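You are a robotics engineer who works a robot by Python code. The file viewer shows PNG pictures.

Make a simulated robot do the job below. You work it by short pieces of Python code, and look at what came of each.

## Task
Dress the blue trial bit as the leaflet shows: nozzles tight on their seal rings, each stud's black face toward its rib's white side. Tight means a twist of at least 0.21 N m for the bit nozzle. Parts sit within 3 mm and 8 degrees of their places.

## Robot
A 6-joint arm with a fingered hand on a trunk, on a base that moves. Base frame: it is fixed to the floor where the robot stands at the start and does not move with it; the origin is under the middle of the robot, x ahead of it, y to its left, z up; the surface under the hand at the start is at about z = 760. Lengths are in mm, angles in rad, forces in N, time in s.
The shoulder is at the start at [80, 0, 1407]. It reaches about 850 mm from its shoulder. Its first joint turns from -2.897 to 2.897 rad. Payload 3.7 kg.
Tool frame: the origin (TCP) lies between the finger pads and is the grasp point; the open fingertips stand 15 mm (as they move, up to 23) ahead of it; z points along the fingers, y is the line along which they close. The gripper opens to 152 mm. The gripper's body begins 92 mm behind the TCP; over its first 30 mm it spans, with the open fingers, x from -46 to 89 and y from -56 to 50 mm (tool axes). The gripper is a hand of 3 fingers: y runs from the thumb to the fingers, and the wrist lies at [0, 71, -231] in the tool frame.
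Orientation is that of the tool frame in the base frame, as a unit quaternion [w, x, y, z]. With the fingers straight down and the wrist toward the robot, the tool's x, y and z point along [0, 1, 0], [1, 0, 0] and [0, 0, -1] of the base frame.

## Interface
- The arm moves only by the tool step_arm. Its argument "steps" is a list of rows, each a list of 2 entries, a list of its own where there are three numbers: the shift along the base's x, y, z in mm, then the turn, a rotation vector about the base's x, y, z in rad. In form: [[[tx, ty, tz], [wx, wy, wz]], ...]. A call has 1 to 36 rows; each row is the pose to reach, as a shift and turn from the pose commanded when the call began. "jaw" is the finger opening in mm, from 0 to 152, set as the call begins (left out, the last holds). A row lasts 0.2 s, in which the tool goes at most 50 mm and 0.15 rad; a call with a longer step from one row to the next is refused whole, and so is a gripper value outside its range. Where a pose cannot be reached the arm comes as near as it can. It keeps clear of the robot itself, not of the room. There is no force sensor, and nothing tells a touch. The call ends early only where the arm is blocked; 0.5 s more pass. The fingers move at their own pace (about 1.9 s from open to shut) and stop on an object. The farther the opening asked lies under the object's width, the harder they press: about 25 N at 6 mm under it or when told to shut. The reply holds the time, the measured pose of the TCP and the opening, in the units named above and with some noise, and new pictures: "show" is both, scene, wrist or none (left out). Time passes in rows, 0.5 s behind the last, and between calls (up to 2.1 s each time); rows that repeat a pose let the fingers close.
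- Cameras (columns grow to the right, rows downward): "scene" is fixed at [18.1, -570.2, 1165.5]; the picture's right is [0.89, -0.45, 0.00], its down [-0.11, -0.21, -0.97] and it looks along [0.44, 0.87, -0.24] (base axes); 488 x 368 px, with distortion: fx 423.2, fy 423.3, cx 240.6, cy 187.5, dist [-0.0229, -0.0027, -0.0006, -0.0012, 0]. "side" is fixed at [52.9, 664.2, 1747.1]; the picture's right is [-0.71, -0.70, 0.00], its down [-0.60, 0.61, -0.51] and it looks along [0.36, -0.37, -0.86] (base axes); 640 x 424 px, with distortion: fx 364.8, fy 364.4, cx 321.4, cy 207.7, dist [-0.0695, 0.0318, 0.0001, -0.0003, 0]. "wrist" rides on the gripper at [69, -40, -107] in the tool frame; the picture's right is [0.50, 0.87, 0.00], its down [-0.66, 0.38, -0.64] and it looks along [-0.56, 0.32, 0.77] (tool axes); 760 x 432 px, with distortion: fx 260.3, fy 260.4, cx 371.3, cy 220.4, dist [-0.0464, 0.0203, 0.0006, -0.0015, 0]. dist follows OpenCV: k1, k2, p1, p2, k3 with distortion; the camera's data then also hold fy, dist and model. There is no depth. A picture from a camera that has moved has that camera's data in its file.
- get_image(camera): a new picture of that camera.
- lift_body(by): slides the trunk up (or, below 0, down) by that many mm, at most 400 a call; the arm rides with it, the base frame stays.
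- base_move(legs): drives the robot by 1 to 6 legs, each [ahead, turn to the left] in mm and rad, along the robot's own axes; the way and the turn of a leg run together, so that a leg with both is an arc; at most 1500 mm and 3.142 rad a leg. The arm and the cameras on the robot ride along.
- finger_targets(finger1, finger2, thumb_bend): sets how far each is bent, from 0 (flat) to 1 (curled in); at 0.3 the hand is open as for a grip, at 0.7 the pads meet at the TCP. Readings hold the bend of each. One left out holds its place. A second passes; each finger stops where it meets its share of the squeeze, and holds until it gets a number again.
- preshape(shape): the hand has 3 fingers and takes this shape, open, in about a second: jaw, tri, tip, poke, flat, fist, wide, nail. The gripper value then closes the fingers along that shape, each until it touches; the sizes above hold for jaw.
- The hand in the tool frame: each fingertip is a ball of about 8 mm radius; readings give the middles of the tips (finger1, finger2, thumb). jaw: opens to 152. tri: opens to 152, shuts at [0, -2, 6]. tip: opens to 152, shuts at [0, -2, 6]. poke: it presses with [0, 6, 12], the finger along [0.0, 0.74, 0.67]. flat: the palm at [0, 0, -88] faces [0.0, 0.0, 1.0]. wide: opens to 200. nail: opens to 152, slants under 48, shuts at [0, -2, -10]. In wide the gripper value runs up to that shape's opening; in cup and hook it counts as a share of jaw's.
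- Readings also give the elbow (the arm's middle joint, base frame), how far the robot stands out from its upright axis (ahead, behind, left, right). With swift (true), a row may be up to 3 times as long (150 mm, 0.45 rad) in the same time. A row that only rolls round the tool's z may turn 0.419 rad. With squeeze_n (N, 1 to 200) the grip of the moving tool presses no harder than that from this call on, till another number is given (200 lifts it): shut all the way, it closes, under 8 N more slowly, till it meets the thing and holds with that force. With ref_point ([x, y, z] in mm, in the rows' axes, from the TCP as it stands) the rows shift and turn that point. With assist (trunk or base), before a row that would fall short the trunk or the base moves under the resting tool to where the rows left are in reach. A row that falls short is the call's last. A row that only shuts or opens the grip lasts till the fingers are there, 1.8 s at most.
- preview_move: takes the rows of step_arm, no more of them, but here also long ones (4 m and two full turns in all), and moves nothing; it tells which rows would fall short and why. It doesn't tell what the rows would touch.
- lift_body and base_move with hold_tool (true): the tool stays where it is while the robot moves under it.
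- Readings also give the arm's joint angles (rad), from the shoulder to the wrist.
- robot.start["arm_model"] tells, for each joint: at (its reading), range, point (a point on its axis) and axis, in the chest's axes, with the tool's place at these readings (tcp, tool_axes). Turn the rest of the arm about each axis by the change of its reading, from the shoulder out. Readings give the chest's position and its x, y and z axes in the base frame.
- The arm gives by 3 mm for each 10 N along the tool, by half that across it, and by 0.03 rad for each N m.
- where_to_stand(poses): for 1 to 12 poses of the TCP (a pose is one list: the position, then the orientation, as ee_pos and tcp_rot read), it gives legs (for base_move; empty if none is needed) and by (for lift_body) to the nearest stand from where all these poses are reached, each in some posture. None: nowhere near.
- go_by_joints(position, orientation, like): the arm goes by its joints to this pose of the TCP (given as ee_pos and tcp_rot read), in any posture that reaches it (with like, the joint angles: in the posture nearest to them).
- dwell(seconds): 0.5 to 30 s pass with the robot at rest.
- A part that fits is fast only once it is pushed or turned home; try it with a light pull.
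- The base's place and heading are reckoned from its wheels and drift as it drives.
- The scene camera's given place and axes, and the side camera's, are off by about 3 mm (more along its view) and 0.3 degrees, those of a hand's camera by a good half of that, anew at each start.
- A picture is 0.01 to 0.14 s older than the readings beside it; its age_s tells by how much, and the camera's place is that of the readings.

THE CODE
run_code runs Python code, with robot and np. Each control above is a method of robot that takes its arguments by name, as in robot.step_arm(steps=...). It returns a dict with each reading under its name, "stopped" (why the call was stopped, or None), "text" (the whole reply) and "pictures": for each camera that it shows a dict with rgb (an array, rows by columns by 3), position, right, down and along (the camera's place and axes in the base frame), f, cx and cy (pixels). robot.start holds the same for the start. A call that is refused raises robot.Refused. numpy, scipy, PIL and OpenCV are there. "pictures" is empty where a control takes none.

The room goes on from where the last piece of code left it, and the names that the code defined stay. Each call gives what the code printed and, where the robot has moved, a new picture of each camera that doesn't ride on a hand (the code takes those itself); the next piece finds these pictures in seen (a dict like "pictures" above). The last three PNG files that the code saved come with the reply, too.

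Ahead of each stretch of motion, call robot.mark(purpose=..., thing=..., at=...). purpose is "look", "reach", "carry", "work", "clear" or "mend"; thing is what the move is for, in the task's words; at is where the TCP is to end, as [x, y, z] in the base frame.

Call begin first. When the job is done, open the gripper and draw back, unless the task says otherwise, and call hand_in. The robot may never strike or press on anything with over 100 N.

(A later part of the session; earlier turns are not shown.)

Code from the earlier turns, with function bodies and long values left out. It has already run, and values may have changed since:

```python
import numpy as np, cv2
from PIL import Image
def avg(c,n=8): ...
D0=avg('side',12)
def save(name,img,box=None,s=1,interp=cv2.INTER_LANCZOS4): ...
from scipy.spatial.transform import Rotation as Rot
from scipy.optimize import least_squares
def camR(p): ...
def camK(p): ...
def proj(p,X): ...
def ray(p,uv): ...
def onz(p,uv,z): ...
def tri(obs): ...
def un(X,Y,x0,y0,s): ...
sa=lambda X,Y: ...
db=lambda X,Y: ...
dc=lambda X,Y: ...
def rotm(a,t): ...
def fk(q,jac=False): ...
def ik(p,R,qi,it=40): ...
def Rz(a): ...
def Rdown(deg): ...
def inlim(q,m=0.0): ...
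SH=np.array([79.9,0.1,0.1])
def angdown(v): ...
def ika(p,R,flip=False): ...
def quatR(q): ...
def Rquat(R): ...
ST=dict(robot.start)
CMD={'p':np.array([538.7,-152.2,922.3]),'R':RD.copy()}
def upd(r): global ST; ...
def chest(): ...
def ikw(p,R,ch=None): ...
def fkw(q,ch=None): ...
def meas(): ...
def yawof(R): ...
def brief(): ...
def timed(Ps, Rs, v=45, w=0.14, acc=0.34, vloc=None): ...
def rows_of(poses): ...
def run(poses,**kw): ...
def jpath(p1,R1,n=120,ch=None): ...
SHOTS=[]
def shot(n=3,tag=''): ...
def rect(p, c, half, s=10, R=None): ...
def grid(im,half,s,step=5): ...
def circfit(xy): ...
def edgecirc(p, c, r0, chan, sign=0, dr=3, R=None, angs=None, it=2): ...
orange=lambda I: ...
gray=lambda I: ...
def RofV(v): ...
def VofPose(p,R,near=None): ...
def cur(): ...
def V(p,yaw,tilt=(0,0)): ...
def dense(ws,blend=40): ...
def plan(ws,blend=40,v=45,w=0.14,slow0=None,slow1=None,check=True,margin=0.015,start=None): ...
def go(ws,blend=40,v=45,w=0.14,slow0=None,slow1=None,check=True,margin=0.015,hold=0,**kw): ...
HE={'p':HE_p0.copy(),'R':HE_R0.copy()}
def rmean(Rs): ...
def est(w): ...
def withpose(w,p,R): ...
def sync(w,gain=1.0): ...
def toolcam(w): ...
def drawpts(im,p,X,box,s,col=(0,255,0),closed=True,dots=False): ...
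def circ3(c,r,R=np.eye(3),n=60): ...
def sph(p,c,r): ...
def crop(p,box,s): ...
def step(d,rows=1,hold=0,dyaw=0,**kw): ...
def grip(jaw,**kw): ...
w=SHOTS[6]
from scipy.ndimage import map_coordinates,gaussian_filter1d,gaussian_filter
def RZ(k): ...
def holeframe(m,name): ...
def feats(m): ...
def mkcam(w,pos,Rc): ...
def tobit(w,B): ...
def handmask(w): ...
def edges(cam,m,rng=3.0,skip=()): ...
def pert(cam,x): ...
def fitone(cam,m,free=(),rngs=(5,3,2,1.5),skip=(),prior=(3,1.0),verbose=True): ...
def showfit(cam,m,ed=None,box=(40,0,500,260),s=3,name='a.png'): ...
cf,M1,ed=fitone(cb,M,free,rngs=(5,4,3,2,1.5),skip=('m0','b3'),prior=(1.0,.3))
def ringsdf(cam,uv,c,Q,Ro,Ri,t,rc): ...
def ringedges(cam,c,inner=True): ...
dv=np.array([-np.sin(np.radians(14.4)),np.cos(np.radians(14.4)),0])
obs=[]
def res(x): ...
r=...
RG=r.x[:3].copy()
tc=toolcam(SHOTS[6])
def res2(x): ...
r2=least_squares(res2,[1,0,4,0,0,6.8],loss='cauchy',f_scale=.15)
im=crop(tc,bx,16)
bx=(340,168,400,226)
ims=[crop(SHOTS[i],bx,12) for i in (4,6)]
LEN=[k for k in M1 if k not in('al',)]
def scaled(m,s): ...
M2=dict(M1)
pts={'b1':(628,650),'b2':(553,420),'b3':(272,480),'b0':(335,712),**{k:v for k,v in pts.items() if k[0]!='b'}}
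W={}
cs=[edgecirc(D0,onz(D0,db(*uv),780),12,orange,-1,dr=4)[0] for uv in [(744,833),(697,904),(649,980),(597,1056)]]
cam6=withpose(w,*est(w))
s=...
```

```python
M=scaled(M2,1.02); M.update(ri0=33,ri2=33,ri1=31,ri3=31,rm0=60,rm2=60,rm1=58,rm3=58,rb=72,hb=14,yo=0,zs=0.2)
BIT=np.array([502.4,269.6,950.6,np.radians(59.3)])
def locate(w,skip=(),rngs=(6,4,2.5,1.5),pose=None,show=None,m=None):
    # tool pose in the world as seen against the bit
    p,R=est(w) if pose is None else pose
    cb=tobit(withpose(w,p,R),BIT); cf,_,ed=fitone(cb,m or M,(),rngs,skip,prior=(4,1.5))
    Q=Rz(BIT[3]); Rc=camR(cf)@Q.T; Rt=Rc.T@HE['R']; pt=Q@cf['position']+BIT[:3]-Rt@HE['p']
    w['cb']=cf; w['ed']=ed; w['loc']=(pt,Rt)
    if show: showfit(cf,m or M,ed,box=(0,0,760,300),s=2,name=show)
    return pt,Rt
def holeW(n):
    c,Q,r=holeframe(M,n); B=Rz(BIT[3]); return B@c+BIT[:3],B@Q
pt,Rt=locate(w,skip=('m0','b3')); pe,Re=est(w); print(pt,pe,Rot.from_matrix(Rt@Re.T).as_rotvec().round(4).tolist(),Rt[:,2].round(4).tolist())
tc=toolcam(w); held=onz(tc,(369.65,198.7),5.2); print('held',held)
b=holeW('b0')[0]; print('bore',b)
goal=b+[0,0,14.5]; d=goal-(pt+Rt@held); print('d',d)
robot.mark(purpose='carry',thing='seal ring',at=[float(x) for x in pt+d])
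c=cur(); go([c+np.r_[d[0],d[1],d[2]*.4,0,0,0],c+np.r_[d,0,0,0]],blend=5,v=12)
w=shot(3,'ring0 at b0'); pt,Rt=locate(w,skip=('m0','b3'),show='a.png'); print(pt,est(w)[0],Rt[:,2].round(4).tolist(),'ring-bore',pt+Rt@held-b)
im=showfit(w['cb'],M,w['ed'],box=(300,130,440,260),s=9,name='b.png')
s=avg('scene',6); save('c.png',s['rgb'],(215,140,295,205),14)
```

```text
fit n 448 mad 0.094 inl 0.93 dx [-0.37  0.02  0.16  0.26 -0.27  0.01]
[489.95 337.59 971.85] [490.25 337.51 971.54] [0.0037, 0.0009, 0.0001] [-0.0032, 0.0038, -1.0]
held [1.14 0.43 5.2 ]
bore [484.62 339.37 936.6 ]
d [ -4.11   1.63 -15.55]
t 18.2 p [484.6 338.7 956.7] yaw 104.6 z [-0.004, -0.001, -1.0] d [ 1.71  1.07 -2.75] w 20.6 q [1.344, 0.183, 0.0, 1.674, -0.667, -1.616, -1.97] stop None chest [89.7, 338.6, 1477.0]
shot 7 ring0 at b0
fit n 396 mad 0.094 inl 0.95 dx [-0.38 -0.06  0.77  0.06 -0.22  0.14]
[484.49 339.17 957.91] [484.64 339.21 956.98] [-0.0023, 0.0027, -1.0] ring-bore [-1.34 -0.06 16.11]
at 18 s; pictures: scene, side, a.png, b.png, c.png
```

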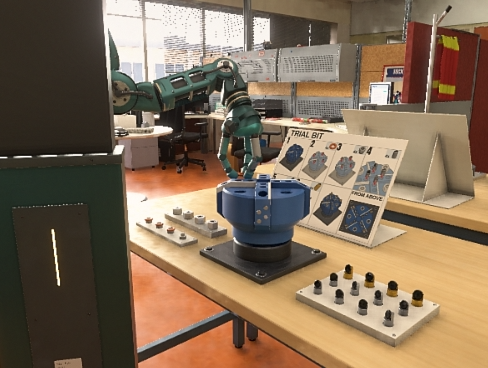

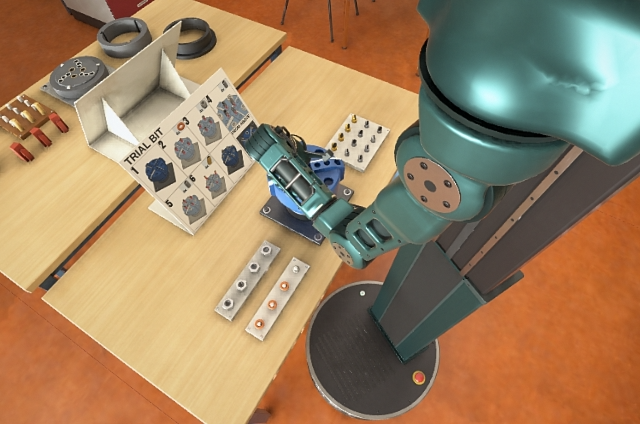

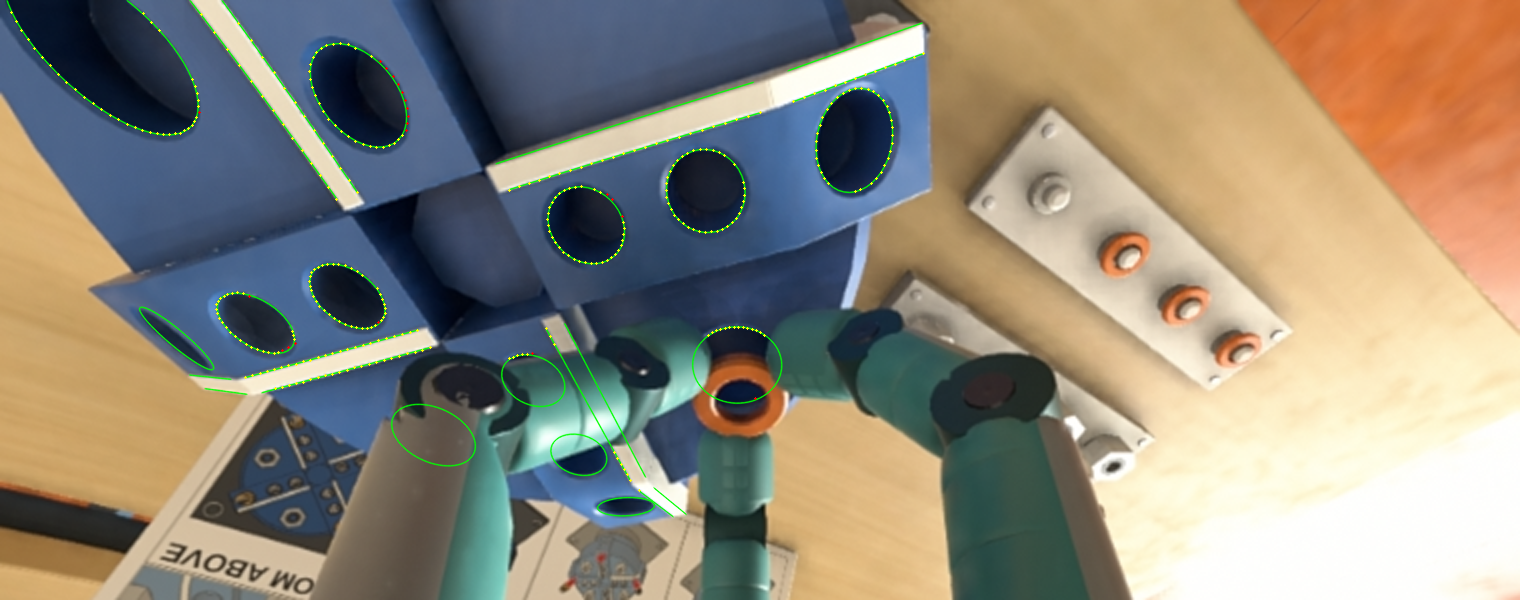

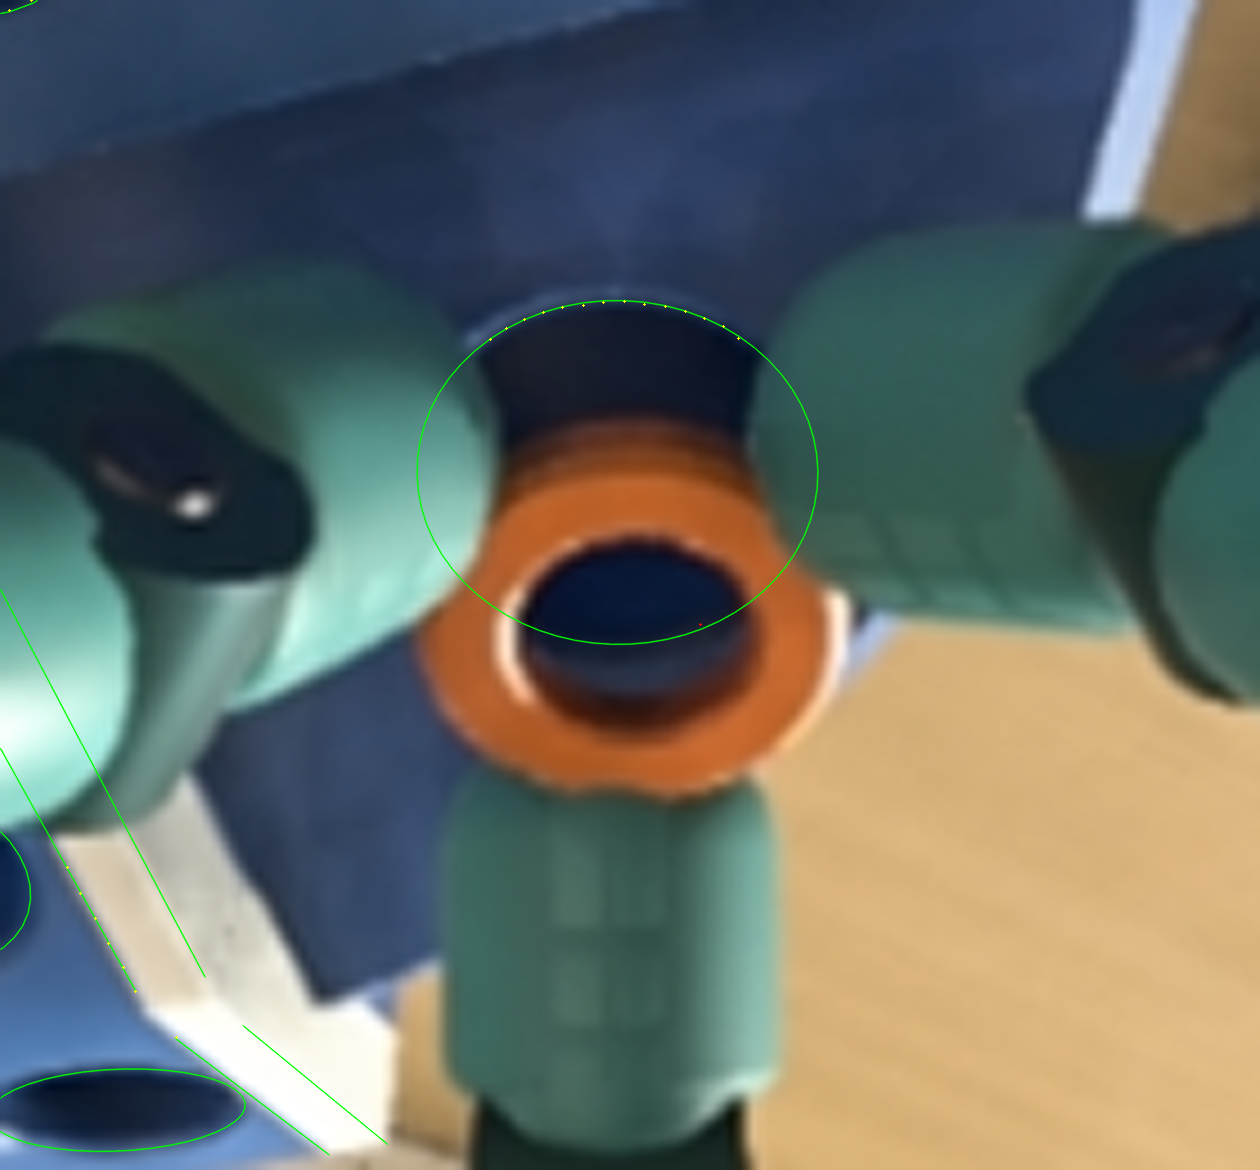

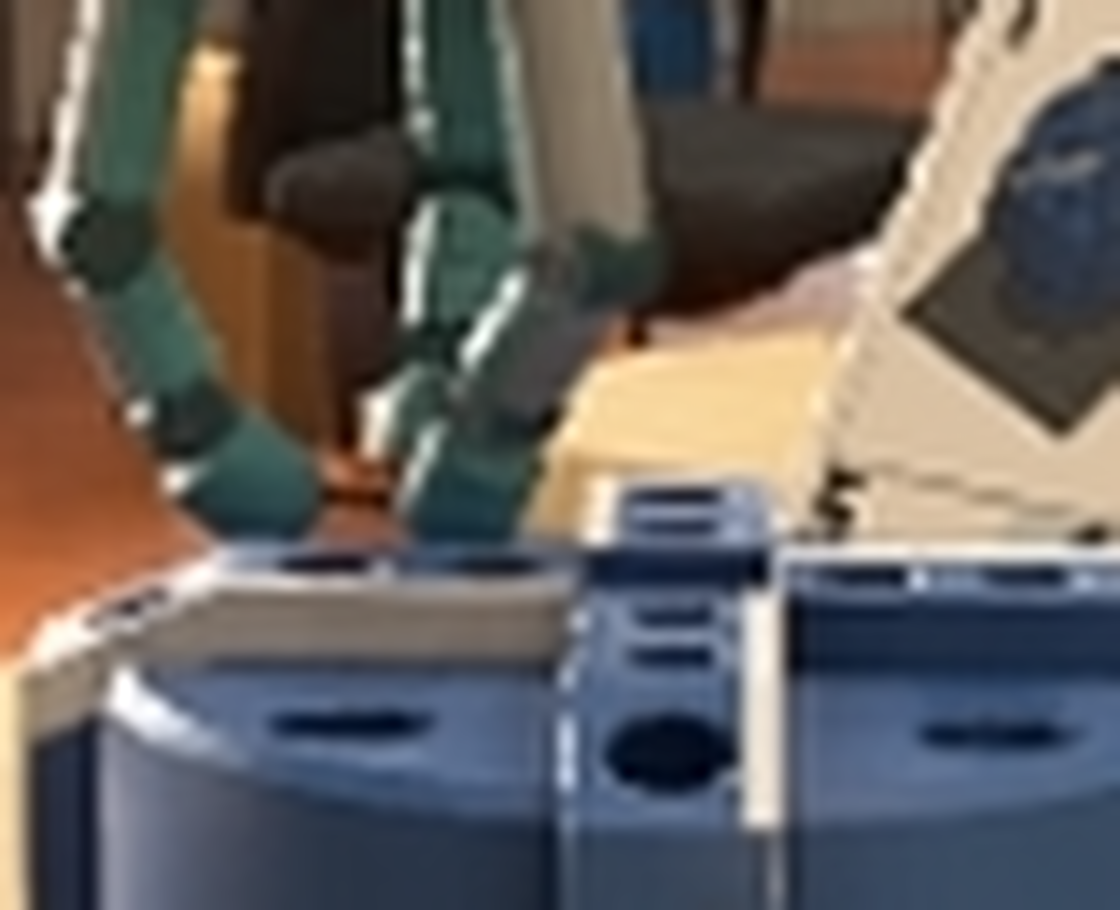

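```python
step([1.3,0.05,-2.8])
w=shot(3,'ring0 at b0'); pt,Rt=locate(w,skip=('m0','b3','i0')); print(pt,est(w)[0],Rt[:,2].round(4).tolist(),'ring-bore',pt+Rt@held-b)
print(ST['fingertips'])
im=showfit(w['cb'],M,w['ed'],box=(300,130,440,260),s=8,name='b.png')
```

```text
t 18.9 p [487.5 338.7 954.6] yaw 104.6 z [-0.004, -0.001, -1.0] d [ 3.31  1.02 -2.05] w 20.6 q [1.342, 0.185, 0.0, 1.662, -0.667, -1.609, -1.963] stop None chest [89.9, 338.6, 1477.0]
shot 8 ring0 at b0
fit n 393 mad 0.100 inl 0.96 dx [-0.82  0.54  1.13  0.07 -0.33  0.08]
[485.58 339.39 955.31] [486.39 339.43 953.94] [-0.0023, 0.0027, -1.0] ring-bore [-0.26  0.16 13.51]
[[15.7, 8.7, 6.7], [-16.0, 9.0, 6.5], [0.2, -16.4, 6.3]]
at 19 s; pictures: scene, side, b.png
```

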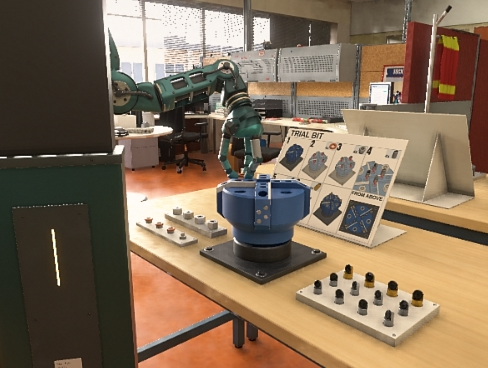

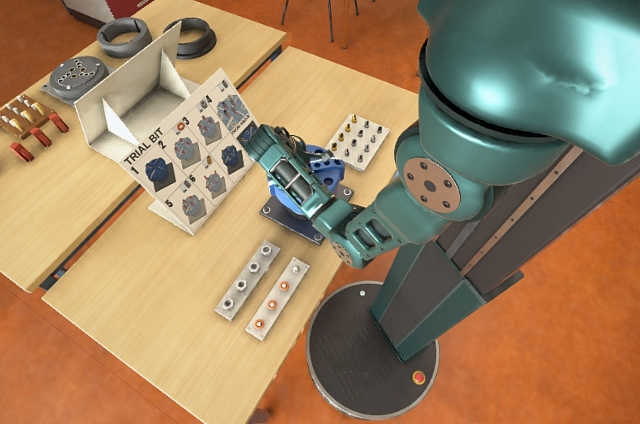

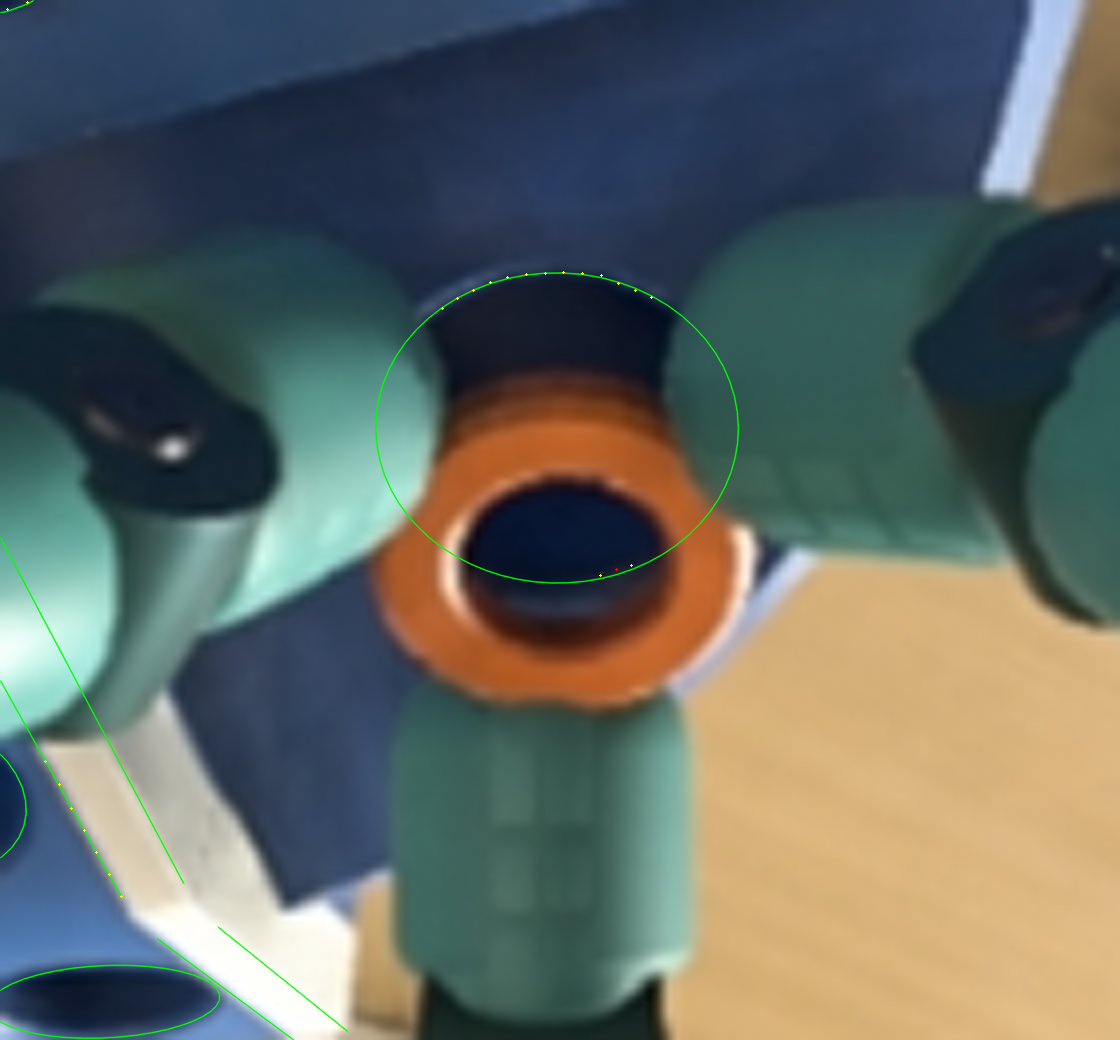

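```python
robot.mark(purpose='clear',thing='seal ring',at=[485.6,339.4,955])
grip(36)
w=shot(3,'ring0 dropped'); pt,Rt=locate(w,skip=('m0','b3','i0')); print(pt)
g=dict(w['cb']); g['rgb']=(255*(w['rgb']/255.)**0.7).astype(np.uint8)
im=showfit(g,M,None,box=(300,130,440,260),s=8,name='b.png')
```

```text
t 20.1 p [487.4 338.5 954.6] yaw 104.6 z [-0.004, -0.001, -1.0] d [ 3.21  0.82 -2.05] w 36.6 q [1.342, 0.183, 0.0, 1.662, -0.667, -1.607, -1.963] stop None chest [89.8, 338.6, 1477.0]
tips [[23.0, 13.1, 5.9], [-22.5, 12.7, 5.5], [0.5, -25.9, 5.7]] [0.61, 0.61, 0.6]
shot 9 ring0 dropped
fit n 410 mad 0.100 inl 0.95 dx [-1.03  0.68  0.98  0.08 -0.41  0.07]
[485.22 339.2  955.23]
at 20 s; pictures: scene, side, b.png
```

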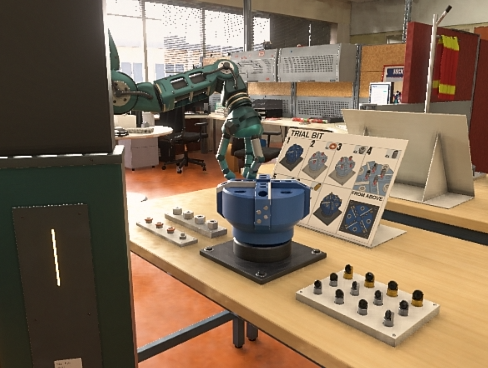

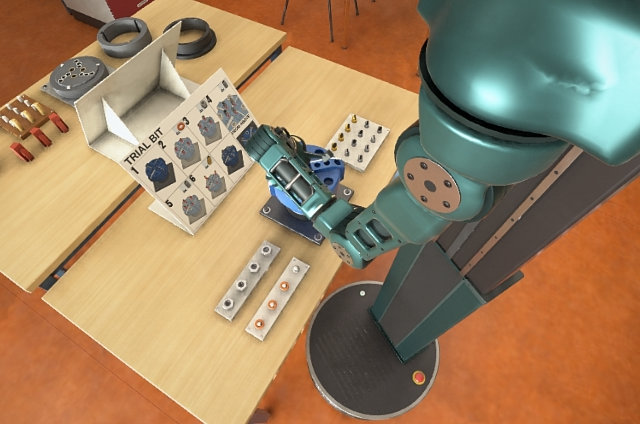

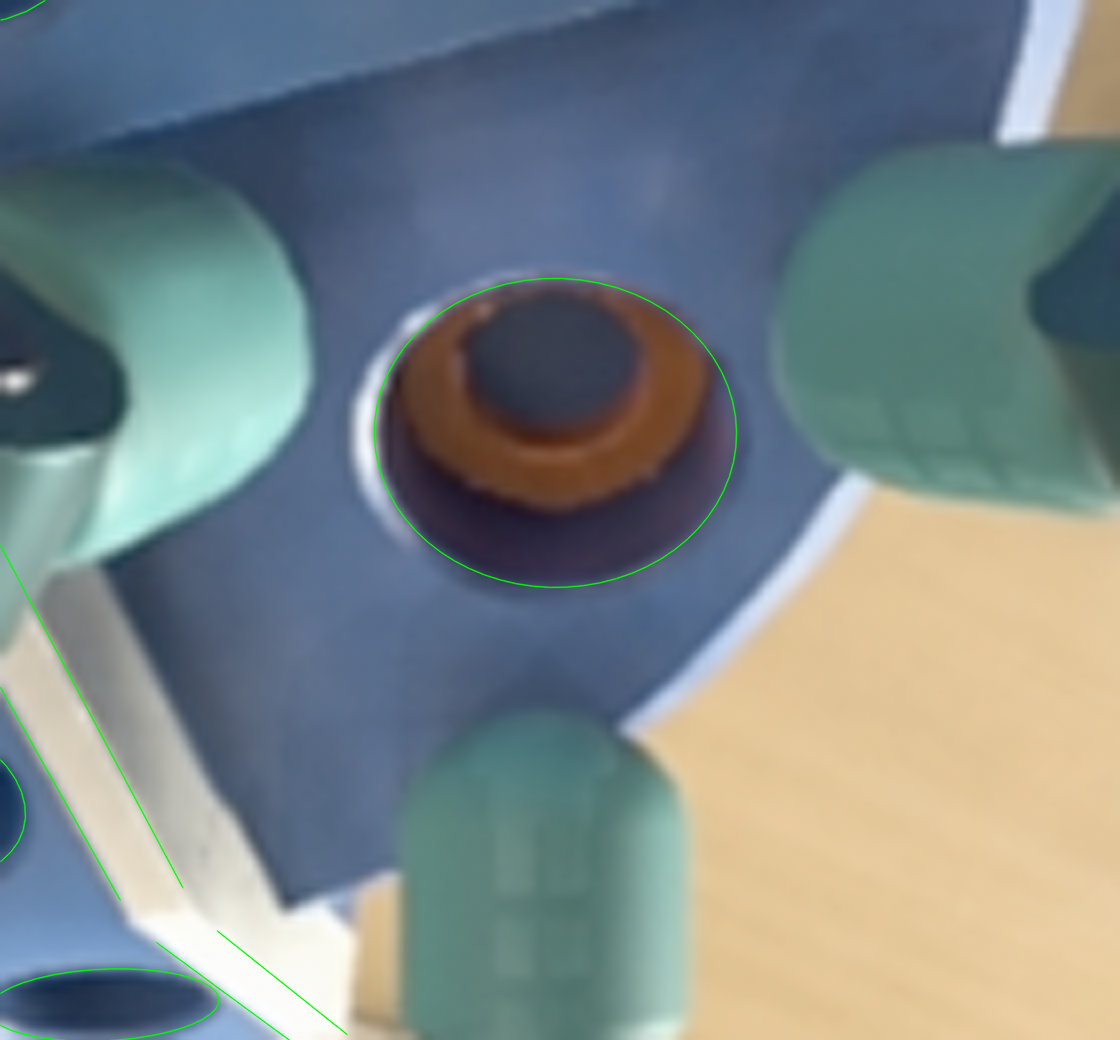

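```python
def depthfit(cam,name,uvs,r):
    c,Q,_=holeframe(M,name); out=[]
    for uv in uvs:
        ds=np.arange(-25,40,.05); d=ray(cam,uv); t=((c-ds[:,None]*Q[:,2]-cam['position'])@Q[:,2])/(d@Q[:,2])
        X=cam['position']+t[:,None]*d; rad=np.linalg.norm((X-c)@Q[:,:2],axis=1); i0=rad.argmin()
        out.append(round(float(ds[i0+np.abs(rad[i0:]-r).argmin()]),1))
    return out
c6=SHOTS[6]['cb']
print('bore floor',depthfit(c6,'b2',[un(*p,40,0,6) for p in [(270,40),(340,180),(420,255),(500,298)]],13))
print('stud hole floor',depthfit(c6,'i2',[un(*p,40,0,6) for p in [(985,150),(1010,245),(1080,315)]],8.2),depthfit(c6,'i1',[un(*p,230,0,6) for p in [(420,560),(480,625)]],8.2),depthfit(c6,'m1',[un(*p,230,0,6) for p in [(800,553),(760,540)]],8.2),
  depthfit(c6,'o1',[un(*p,230,0,6) for p in [(1215,340),(1185,420)]],9.7))
cam=w['cb']; c,Q,_=holeframe(M,'b0')
print('ring top',depthfit(cam,'b0',[un(*p,300,130,8) for p in [(555,508),(470,480),(650,475)]],12.2))
bx=(335,155,405,215); im=crop(g,bx,16)
for dz,r_,col in ((10,12.3,(0,255,0)),(10,7.2,(0,255,0))): drawpts(im,cam,circ3(c-[0,0,dz],r_),bx,16,col)
Image.fromarray(im).save('a.png')
```

```text
bore floor [15.0, 13.7, 13.8, 14.5]
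stud hole floor [15.8, 15.5, 15.4] [16.6, 17.0] [16.1, 15.0] [15.3, 16.3]
ring top [10.6, 11.5, 11.5]
at 20 s; pictures: a.png
```

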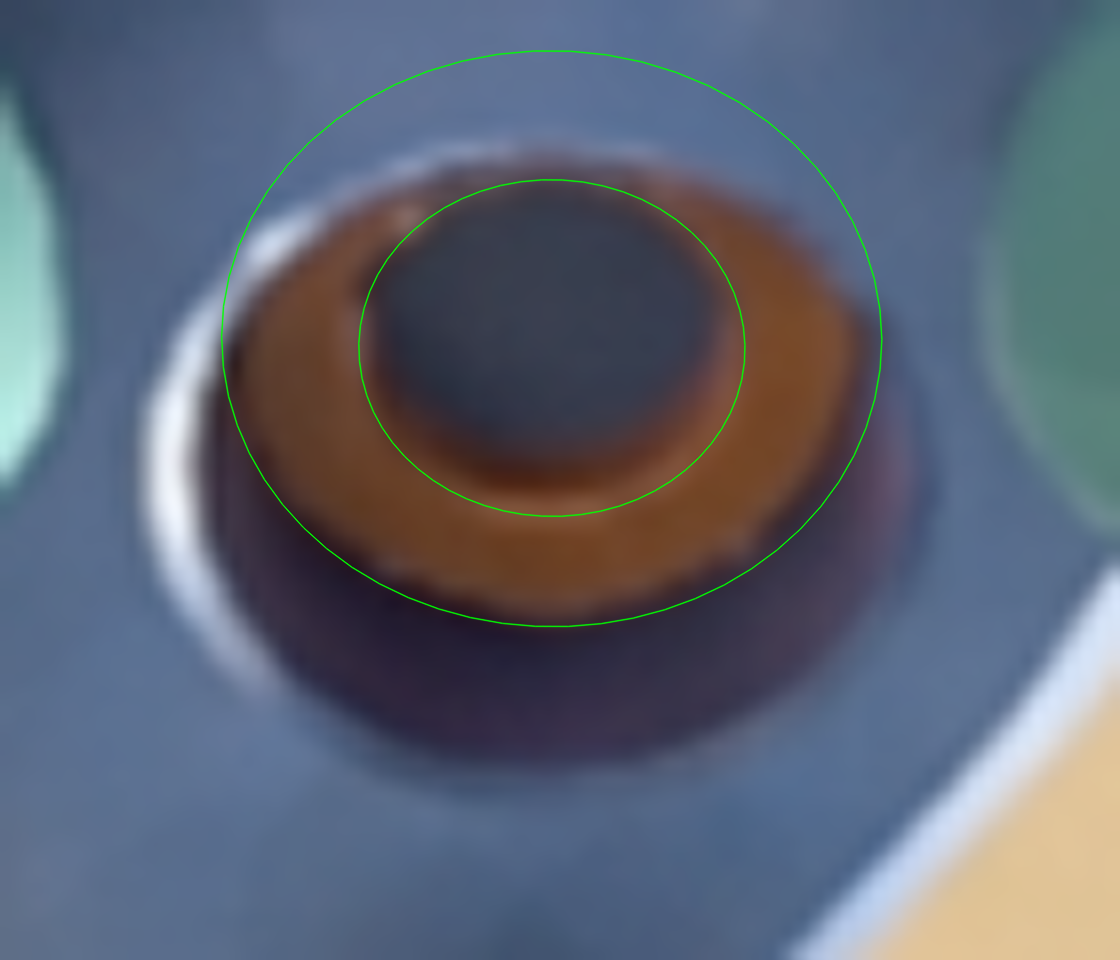

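```python
CMD['p']=CMD['p']+[1.8,1.3,-1.4]
RINGS=[np.array([365.2,450.6,780.5])+60*k*np.array([-np.sin(.252),np.cos(.252),0]) for k in range(4)]
def azim(p):
    c,Mx=chest(); s=c+Mx@SH; d=np.array(p)-s; return np.degrees(np.arctan2(d[1],d[0])),np.hypot(d[0],d[1])
def yawrange(p,tilt=(0,0),m=0.02):
    ok=[a for a in range(-180,361,2) if (lambda q:q is not None and inlim(q,m))(ikw(p,RofV(V(p,a,tilt))))]
    out=[]
    for a in ok:
        if out and a-out[-1][1]<=2: out[-1][1]=a
        else: out.append([a,a])
    return out
for k in range(4): print(RINGS[k],azim(RINGS[k]),yawrange(RINGS[k]+[0,0,6]),yawrange(RINGS[k]+[0,0,200]))
for n in ('b0','b1','b2','b3'):
    p=holeW(n)[0]; print(n,p,azim(p),yawrange(p+[0,0,19]),yawrange(p+[0,0,50]))
def ring_reach(k,yaw,via):
    g=RINGS[k]; robot.mark(purpose='reach',thing='seal ring',at=[float(x) for x in g+[0,0,6]])
    c=cur(); go([V([c[0],c[1],995],c[3])]+via+[V([g[0],g[1],880],yaw),V(g+[0,0,26],yaw)],blend=[25]+[60]*len(via)+[50],jaw=38)
    return ring_look(k)
def ring_look(k):
    w=shot(2,'ring%d'%k); p,R=est(w); ww=withpose(w,p,R); c,r,e=edgecirc(ww,RINGS[k],12.6,orange,-1,dr=4)
    d=c-(p+R@[0.9,0.3,5.6]); print('ring',c,r,e,'d',d); return w,d
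w,d=ring_reach(1,135,[V([400,470,980],128)])
save('a.png',w['rgb'],(220,80,520,330),4)
```

```text
[365.2 450.6 780.5] (np.float64(7.729352979513769), np.float64(257.6877030921728)) [[-180, -176], [-168, 184], [192, 360]] [[-180, -180], [-164, -90], [106, 180], [196, 270]]
[350.24 508.7  780.5 ] (np.float64(21.101062392887385), np.float64(257.66310600746306)) [[-180, -164], [-154, 196], [206, 360]] [[-180, -166], [-150, -78], [120, 194], [210, 282]]
[335.28 566.81 780.5 ] (np.float64(33.792640009111466), np.float64(271.2519125645134)) [[-180, -150], [-142, 210], [218, 360]] [[-180, -154], [-138, -64], [132, 206], [222, 296]]
[320.32 624.91 780.5 ] (np.float64(44.79608250804206), np.float64(296.58881290837616)) [[-180, -140], [-130, 220], [230, 360]] [[-180, -144], [-126, -50], [140, 216], [234, 310]]
b0 [484.62 339.37 936.6 ] (np.float64(-11.548021097389217), np.float64(382.50549123537405)) [[-180, -90], [66, 160], [176, 270]] [[-180, -98], [76, 160], [178, 262]]
b1 [432.63 251.82 936.6 ] (np.float64(-26.95252452034831), np.float64(362.10871058226866)) [[-180, -108], [54, 144], [162, 252]] [[-180, -118], [64, 144], [162, 242]]
b2 [520.18 199.83 936.6 ] (np.float64(-27.7747600440867), np.float64(463.76212221858634)) [[-180, -66], [-58, -42], [-14, 2], [10, 144], [160, 294], [302, 318], [346, 360]] [[-180, -96], [40, 144], [160, 264]]
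b3 [572.17 287.38 936.6 ] (np.float64(-15.539948169367209), np.float64(479.85731061467504)) [[-180, -60], [30, 156], [172, 300]] [[-180, -74], [-30, -30], [0, 0], [42, 156], [174, 286], [330, 330], [360, 360]]
t 22.7 p [349.5 507.  806.7] yaw 134.7 z [-0.001, -0.009, -1.0] d [-0.74 -1.7   0.2 ] w 36.6 q [0.67, -0.124, 0.0, 1.449, -0.728, -1.302, -1.517] stop None chest [89.6, 338.5, 1477.0]
shot 10 ring1
ring [350.29 509.12 780.5 ] 12.567331389162161 0.2438619241865707 d [  2.12   1.02 -19.83]
at 23 s; pictures: scene, side, a.png
```

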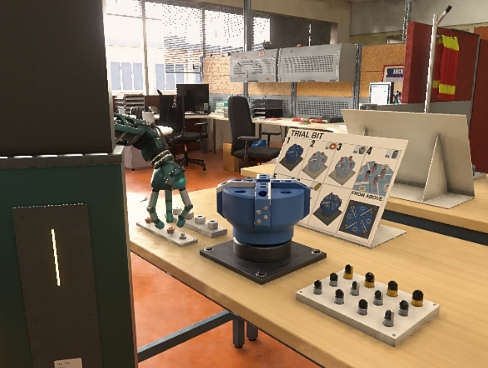

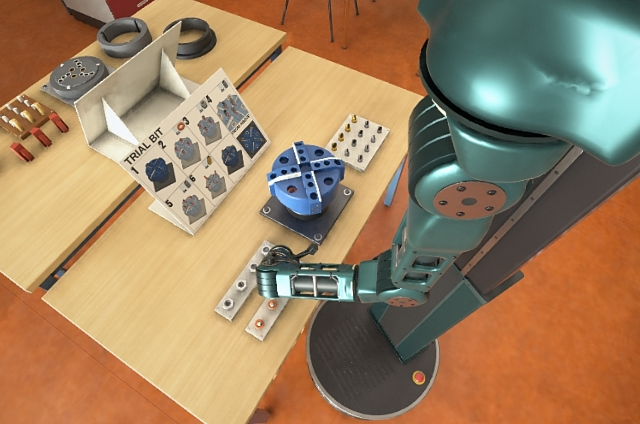

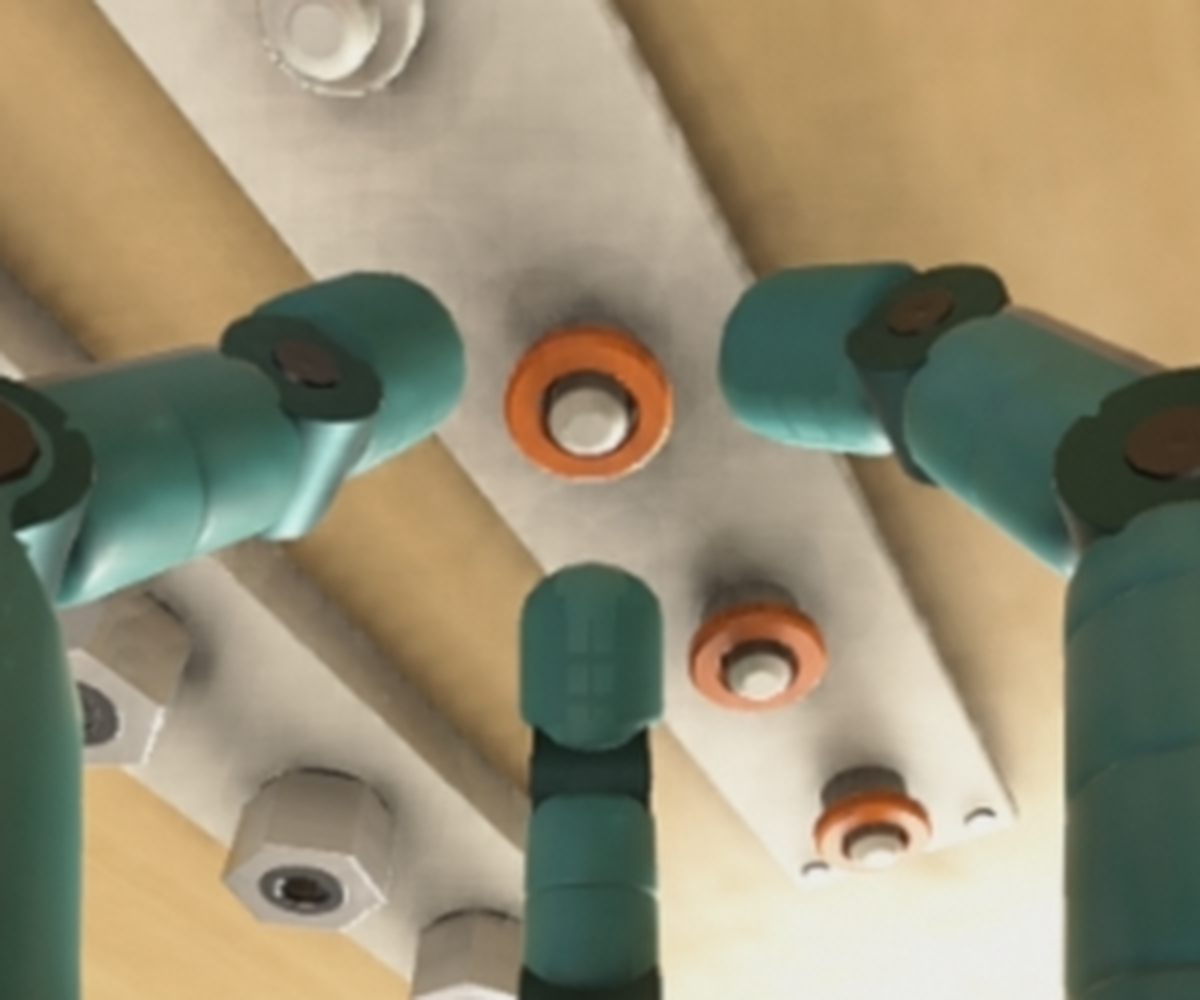

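```python
def descend(d,v=14,f=.4,**kw):
    c=cur(); return go([c+np.r_[d[0],d[1],d[2]*f,0,0,0],c+np.r_[d,0,0,0]],blend=5,v=v,**kw)
def ring_pick(k,d):
    descend(d); w,d=ring_look(k)
    if np.hypot(d[0],d[1])>1.8: step([d[0],d[1],0]); w,d=ring_look(k)
    grip(0,squeeze_n=7)
def ring_carry(n,yaw,via):
    b=holeW(n)[0]; robot.mark(purpose='carry',thing='seal ring',at=[float(x) for x in b+[0,0,19]])
    c=cur(); go([V([c[0],c[1],880],c[3])]+via+[V([b[0],b[1],992],yaw),V(b+[0,0,33],yaw)],blend=[50]+[50]*len(via)+[20],slow0=(10,10))
    w=shot(3,'ring over '+n); pt,Rt=locate(w,show='a.png'); print(pt,est(w)[0],Rt[:,2].round(4).tolist()); print(ST['fingertips'])
    Image.fromarray(np.hstack([crop(x,(340,168,400,226),12) for x in (SHOTS[8],w)])).save('b.png')
    return w
ring_pick(1,d)
w=ring_carry('b1',74.5,[V([375,420,992],118)])
```

```text
t 23.8 p [353.5 508.4 786. ] yaw 134.7 z [-0.001, -0.009, -1.0] d [ 1.14 -1.33 -0.67] w 36.6 q [0.672, -0.091, 0.0, 1.335, -0.744, -1.241, -1.461] stop None chest [89.7, 338.7, 1477.0]
shot 11 ring1
ring [351.25 508.46 780.5 ] 12.71491338041762 0.22863239329211194 d [-0.51 -0.27 -0.42]
t 25.1 p [351.5 508.2 786.4] yaw 134.7 z [-0.002, -0.012, -1.0] d [-0.86 -1.53 -0.27] w 18.7 q [0.672, -0.091, 0.0, 1.332, -0.745, -1.239, -1.459] stop None chest [89.7, 338.7, 1477.0]
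tips [[16.3, 9.4, 6.5], [-16.9, 9.3, 5.8], [-0.5, -14.7, 6.8]] [0.65, 0.64, 0.66]
t 28.4 p [431.2 249.7 969.8] yaw 74.7 z [-0.003, 0.004, -1.0] d [-1.43 -2.12  0.2 ] w 19.1 q [1.599, 0.182, 0.0, 1.724, -0.723, -1.819, -1.805] stop None chest [89.6, 338.8, 1477.0]
shot 12 ring over b1
fit n 400 mad 0.164 inl 0.92 dx [-1.49 -0.96 -0.1  -0.11 -0.73  0.18]
[432.24 249.54 970.59] [431.7  250.56 970.21] [0.0028, 0.0088, -1.0]
[[16.3, 9.4, 6.5], [-16.9, 9.3, 5.8], [-0.5, -14.7, 6.8]]
at 28 s; pictures: scene, side, a.png, b.png
```

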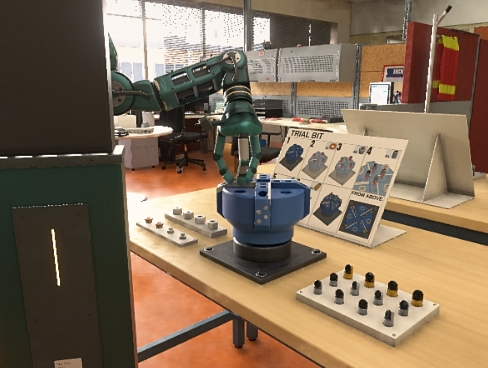

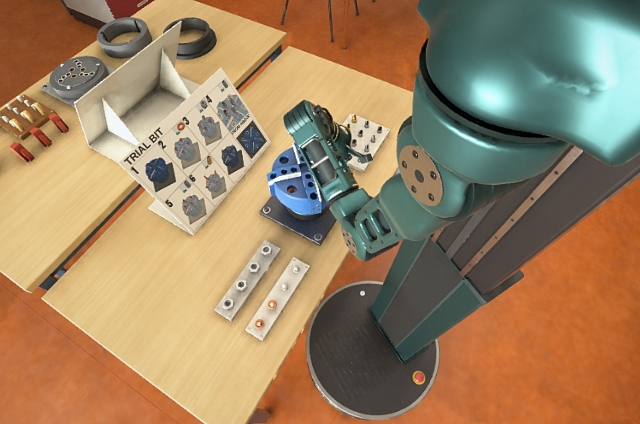

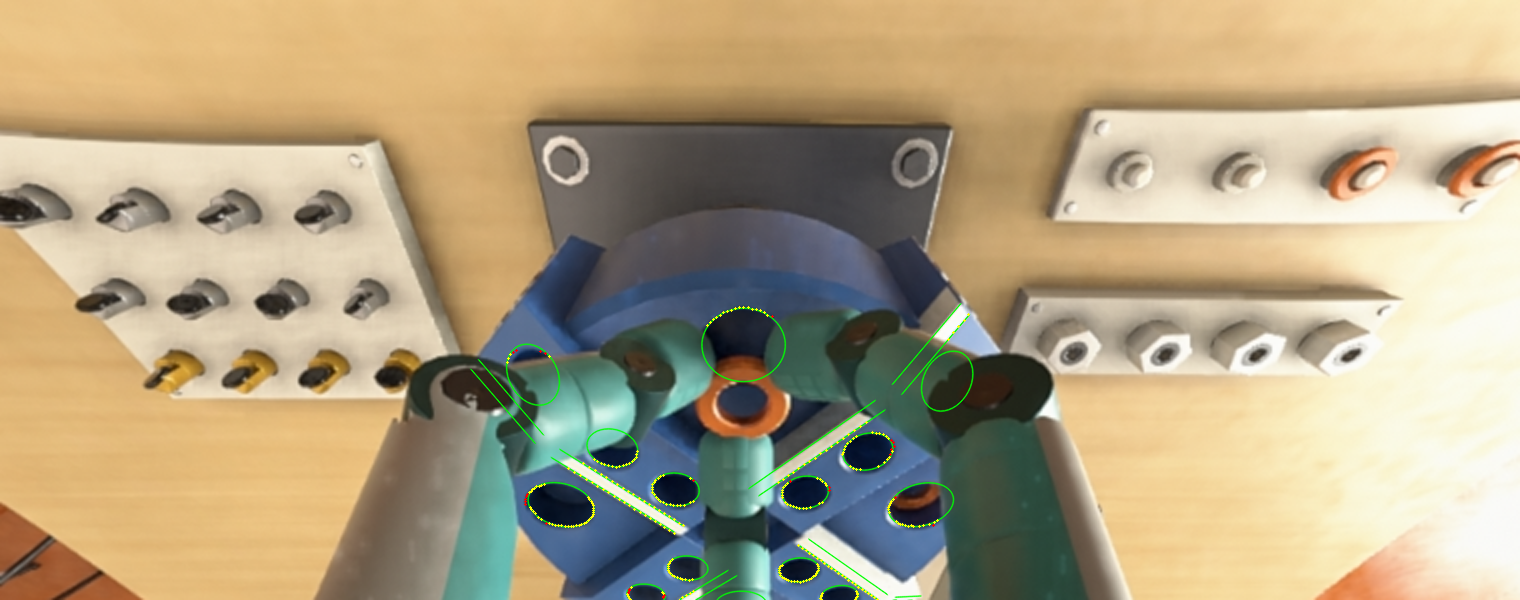

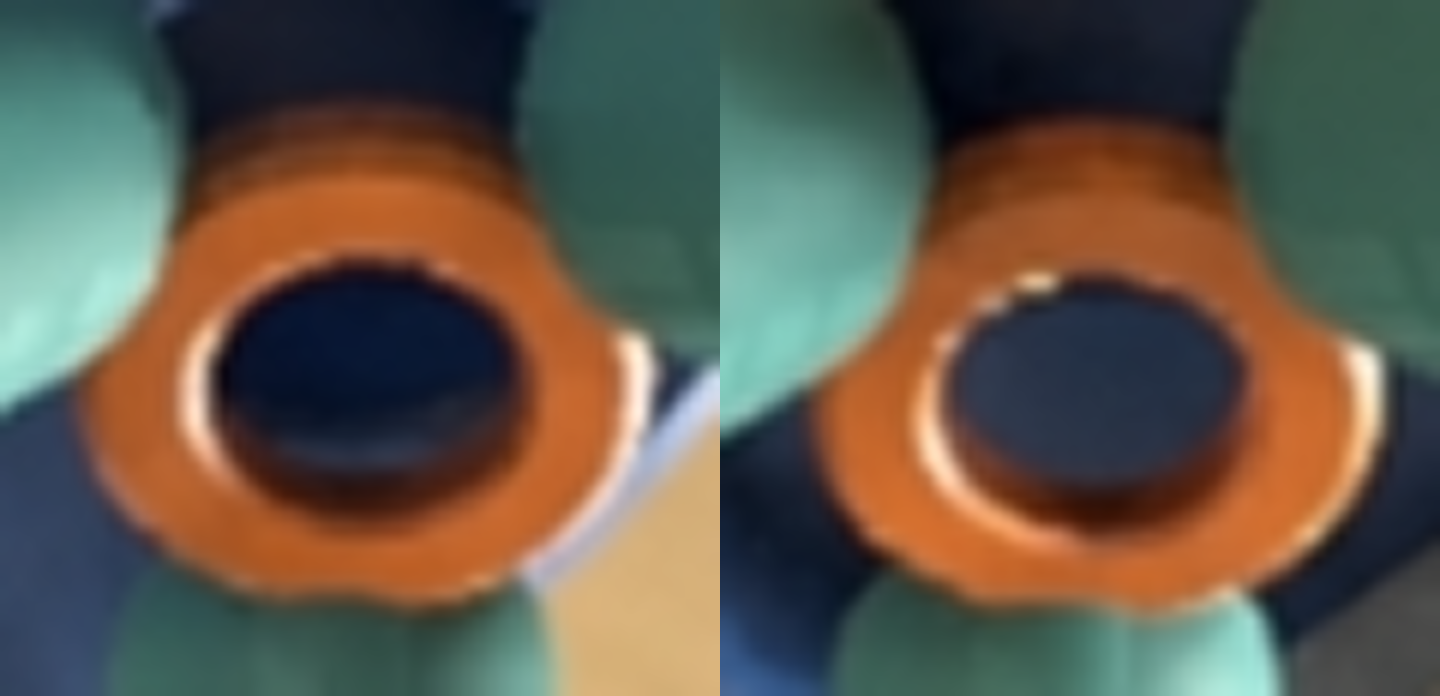

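```python
def ring_drop(n,held):
    b=holeW(n)[0]; w=SHOTS[-1]; pt,Rt=w['loc']
    d=b+[0,0,13.5]-(pt+Rt@held); descend(d,v=12)
    for it in range(3):
        w=shot(2,'ring at '+n); pt,Rt=locate(w); e=pt+Rt@held-b; print('ring-bore',e)
        if np.hypot(e[0],e[1])<0.55 and e[2]<15: break
        step([-e[0],-e[1],min(0,13.2-e[2])])
    robot.mark(purpose='clear',thing='seal ring',at=[float(x) for x in pt])
    grip(37)
    w=shot(3,'ring dropped '+n); locate(w)
    g=dict(w['cb']); g['rgb']=(255*(w['rgb']/255.)**0.7).astype(np.uint8); c,Q,_=holeframe(M,n)
    bx=(325,145,415,225); im=crop(g,bx,11)
    for dz,r_ in ((10.7,12.2),(10.7,6.8)): drawpts(im,g,circ3(c-[0,0,dz],r_),bx,11)
    Image.fromarray(im).save('a.png')
held=onz(toolcam(w),(370.7,200.0),5.0); print(held)
ring_drop('b1',held)
```

```text
[0.81 1.26 5.  ]
t 29.7 p [433.8 252.  956.3] yaw 74.7 z [-0.001, 0.004, -1.0] d [ 0.34 -0.63  2.2 ] w 19.0 q [1.592, 0.176, 0.0, 1.677, -0.716, -1.782, -1.763] stop None chest [89.9, 338.5, 1477.0]
shot 13 ring at b1
fit n 400 mad 0.177 inl 0.94 dx [-0.72 -0.6  -0.23 -0.2  -0.65  0.16]
ring-bore [ 0.98  1.49 14.44]
t 30.4 p [431.6 248.8 954.3] yaw 74.7 z [-0.003, 0.004, -1.0] d [-0.88 -2.33  1.44] w 19.3 q [1.6, 0.175, 0.0, 1.672, -0.714, -1.772, -1.765] stop None chest [89.7, 338.4, 1477.0]
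shot 14 ring at b1
fit n 376 mad 0.164 inl 0.96 dx [-0.33 -1.33  0.06 -0.28 -0.53  0.19]
ring-bore [-0.58 -1.44 12.54]
t 31.1 p [432.5 251.8 953.1] yaw 74.7 z [-0.001, 0.004, -1.0] d [-0.57 -0.77  0.24] w 19.3 q [1.595, 0.171, 0.0, 1.672, -0.714, -1.772, -1.759] stop None chest [89.7, 338.6, 1477.0]
shot 15 ring at b1
fit n 379 mad 0.170 inl 0.95 dx [-1.56 -0.97 -0.61 -0.18 -0.59  0.23]
ring-bore [-0.86  0.17 11.46]
t 31.8 p [434.4 251.1 953. ] yaw 74.7 z [-0.001, 0.004, -1.0] d [ 0.47 -1.3   0.14] w 19.3 q [1.593, 0.175, 0.0, 1.667, -0.714, -1.772, -1.756] stop None chest [89.8, 338.6, 1477.0]
t 33.1 p [434.3 251.  953. ] yaw 74.7 z [-0.001, 0.004, -1.0] d [ 0.37 -1.4   0.14] w 36.8 q [1.593, 0.175, 0.0, 1.667, -0.714, -1.772, -1.758] stop None chest [89.7, 338.5, 1477.0]
tips [[23.5, 13.2, 5.9], [-23.1, 13.5, 6.1], [-0.4, -25.4, 6.7]] [0.6, 0.6, 0.6]
shot 16 ring dropped b1
fit n 471 mad 0.167 inl 0.95 dx [-0.4  -0.27  0.2  -0.09 -0.49  0.03]
at 33 s; pictures: scene, side, a.png
```

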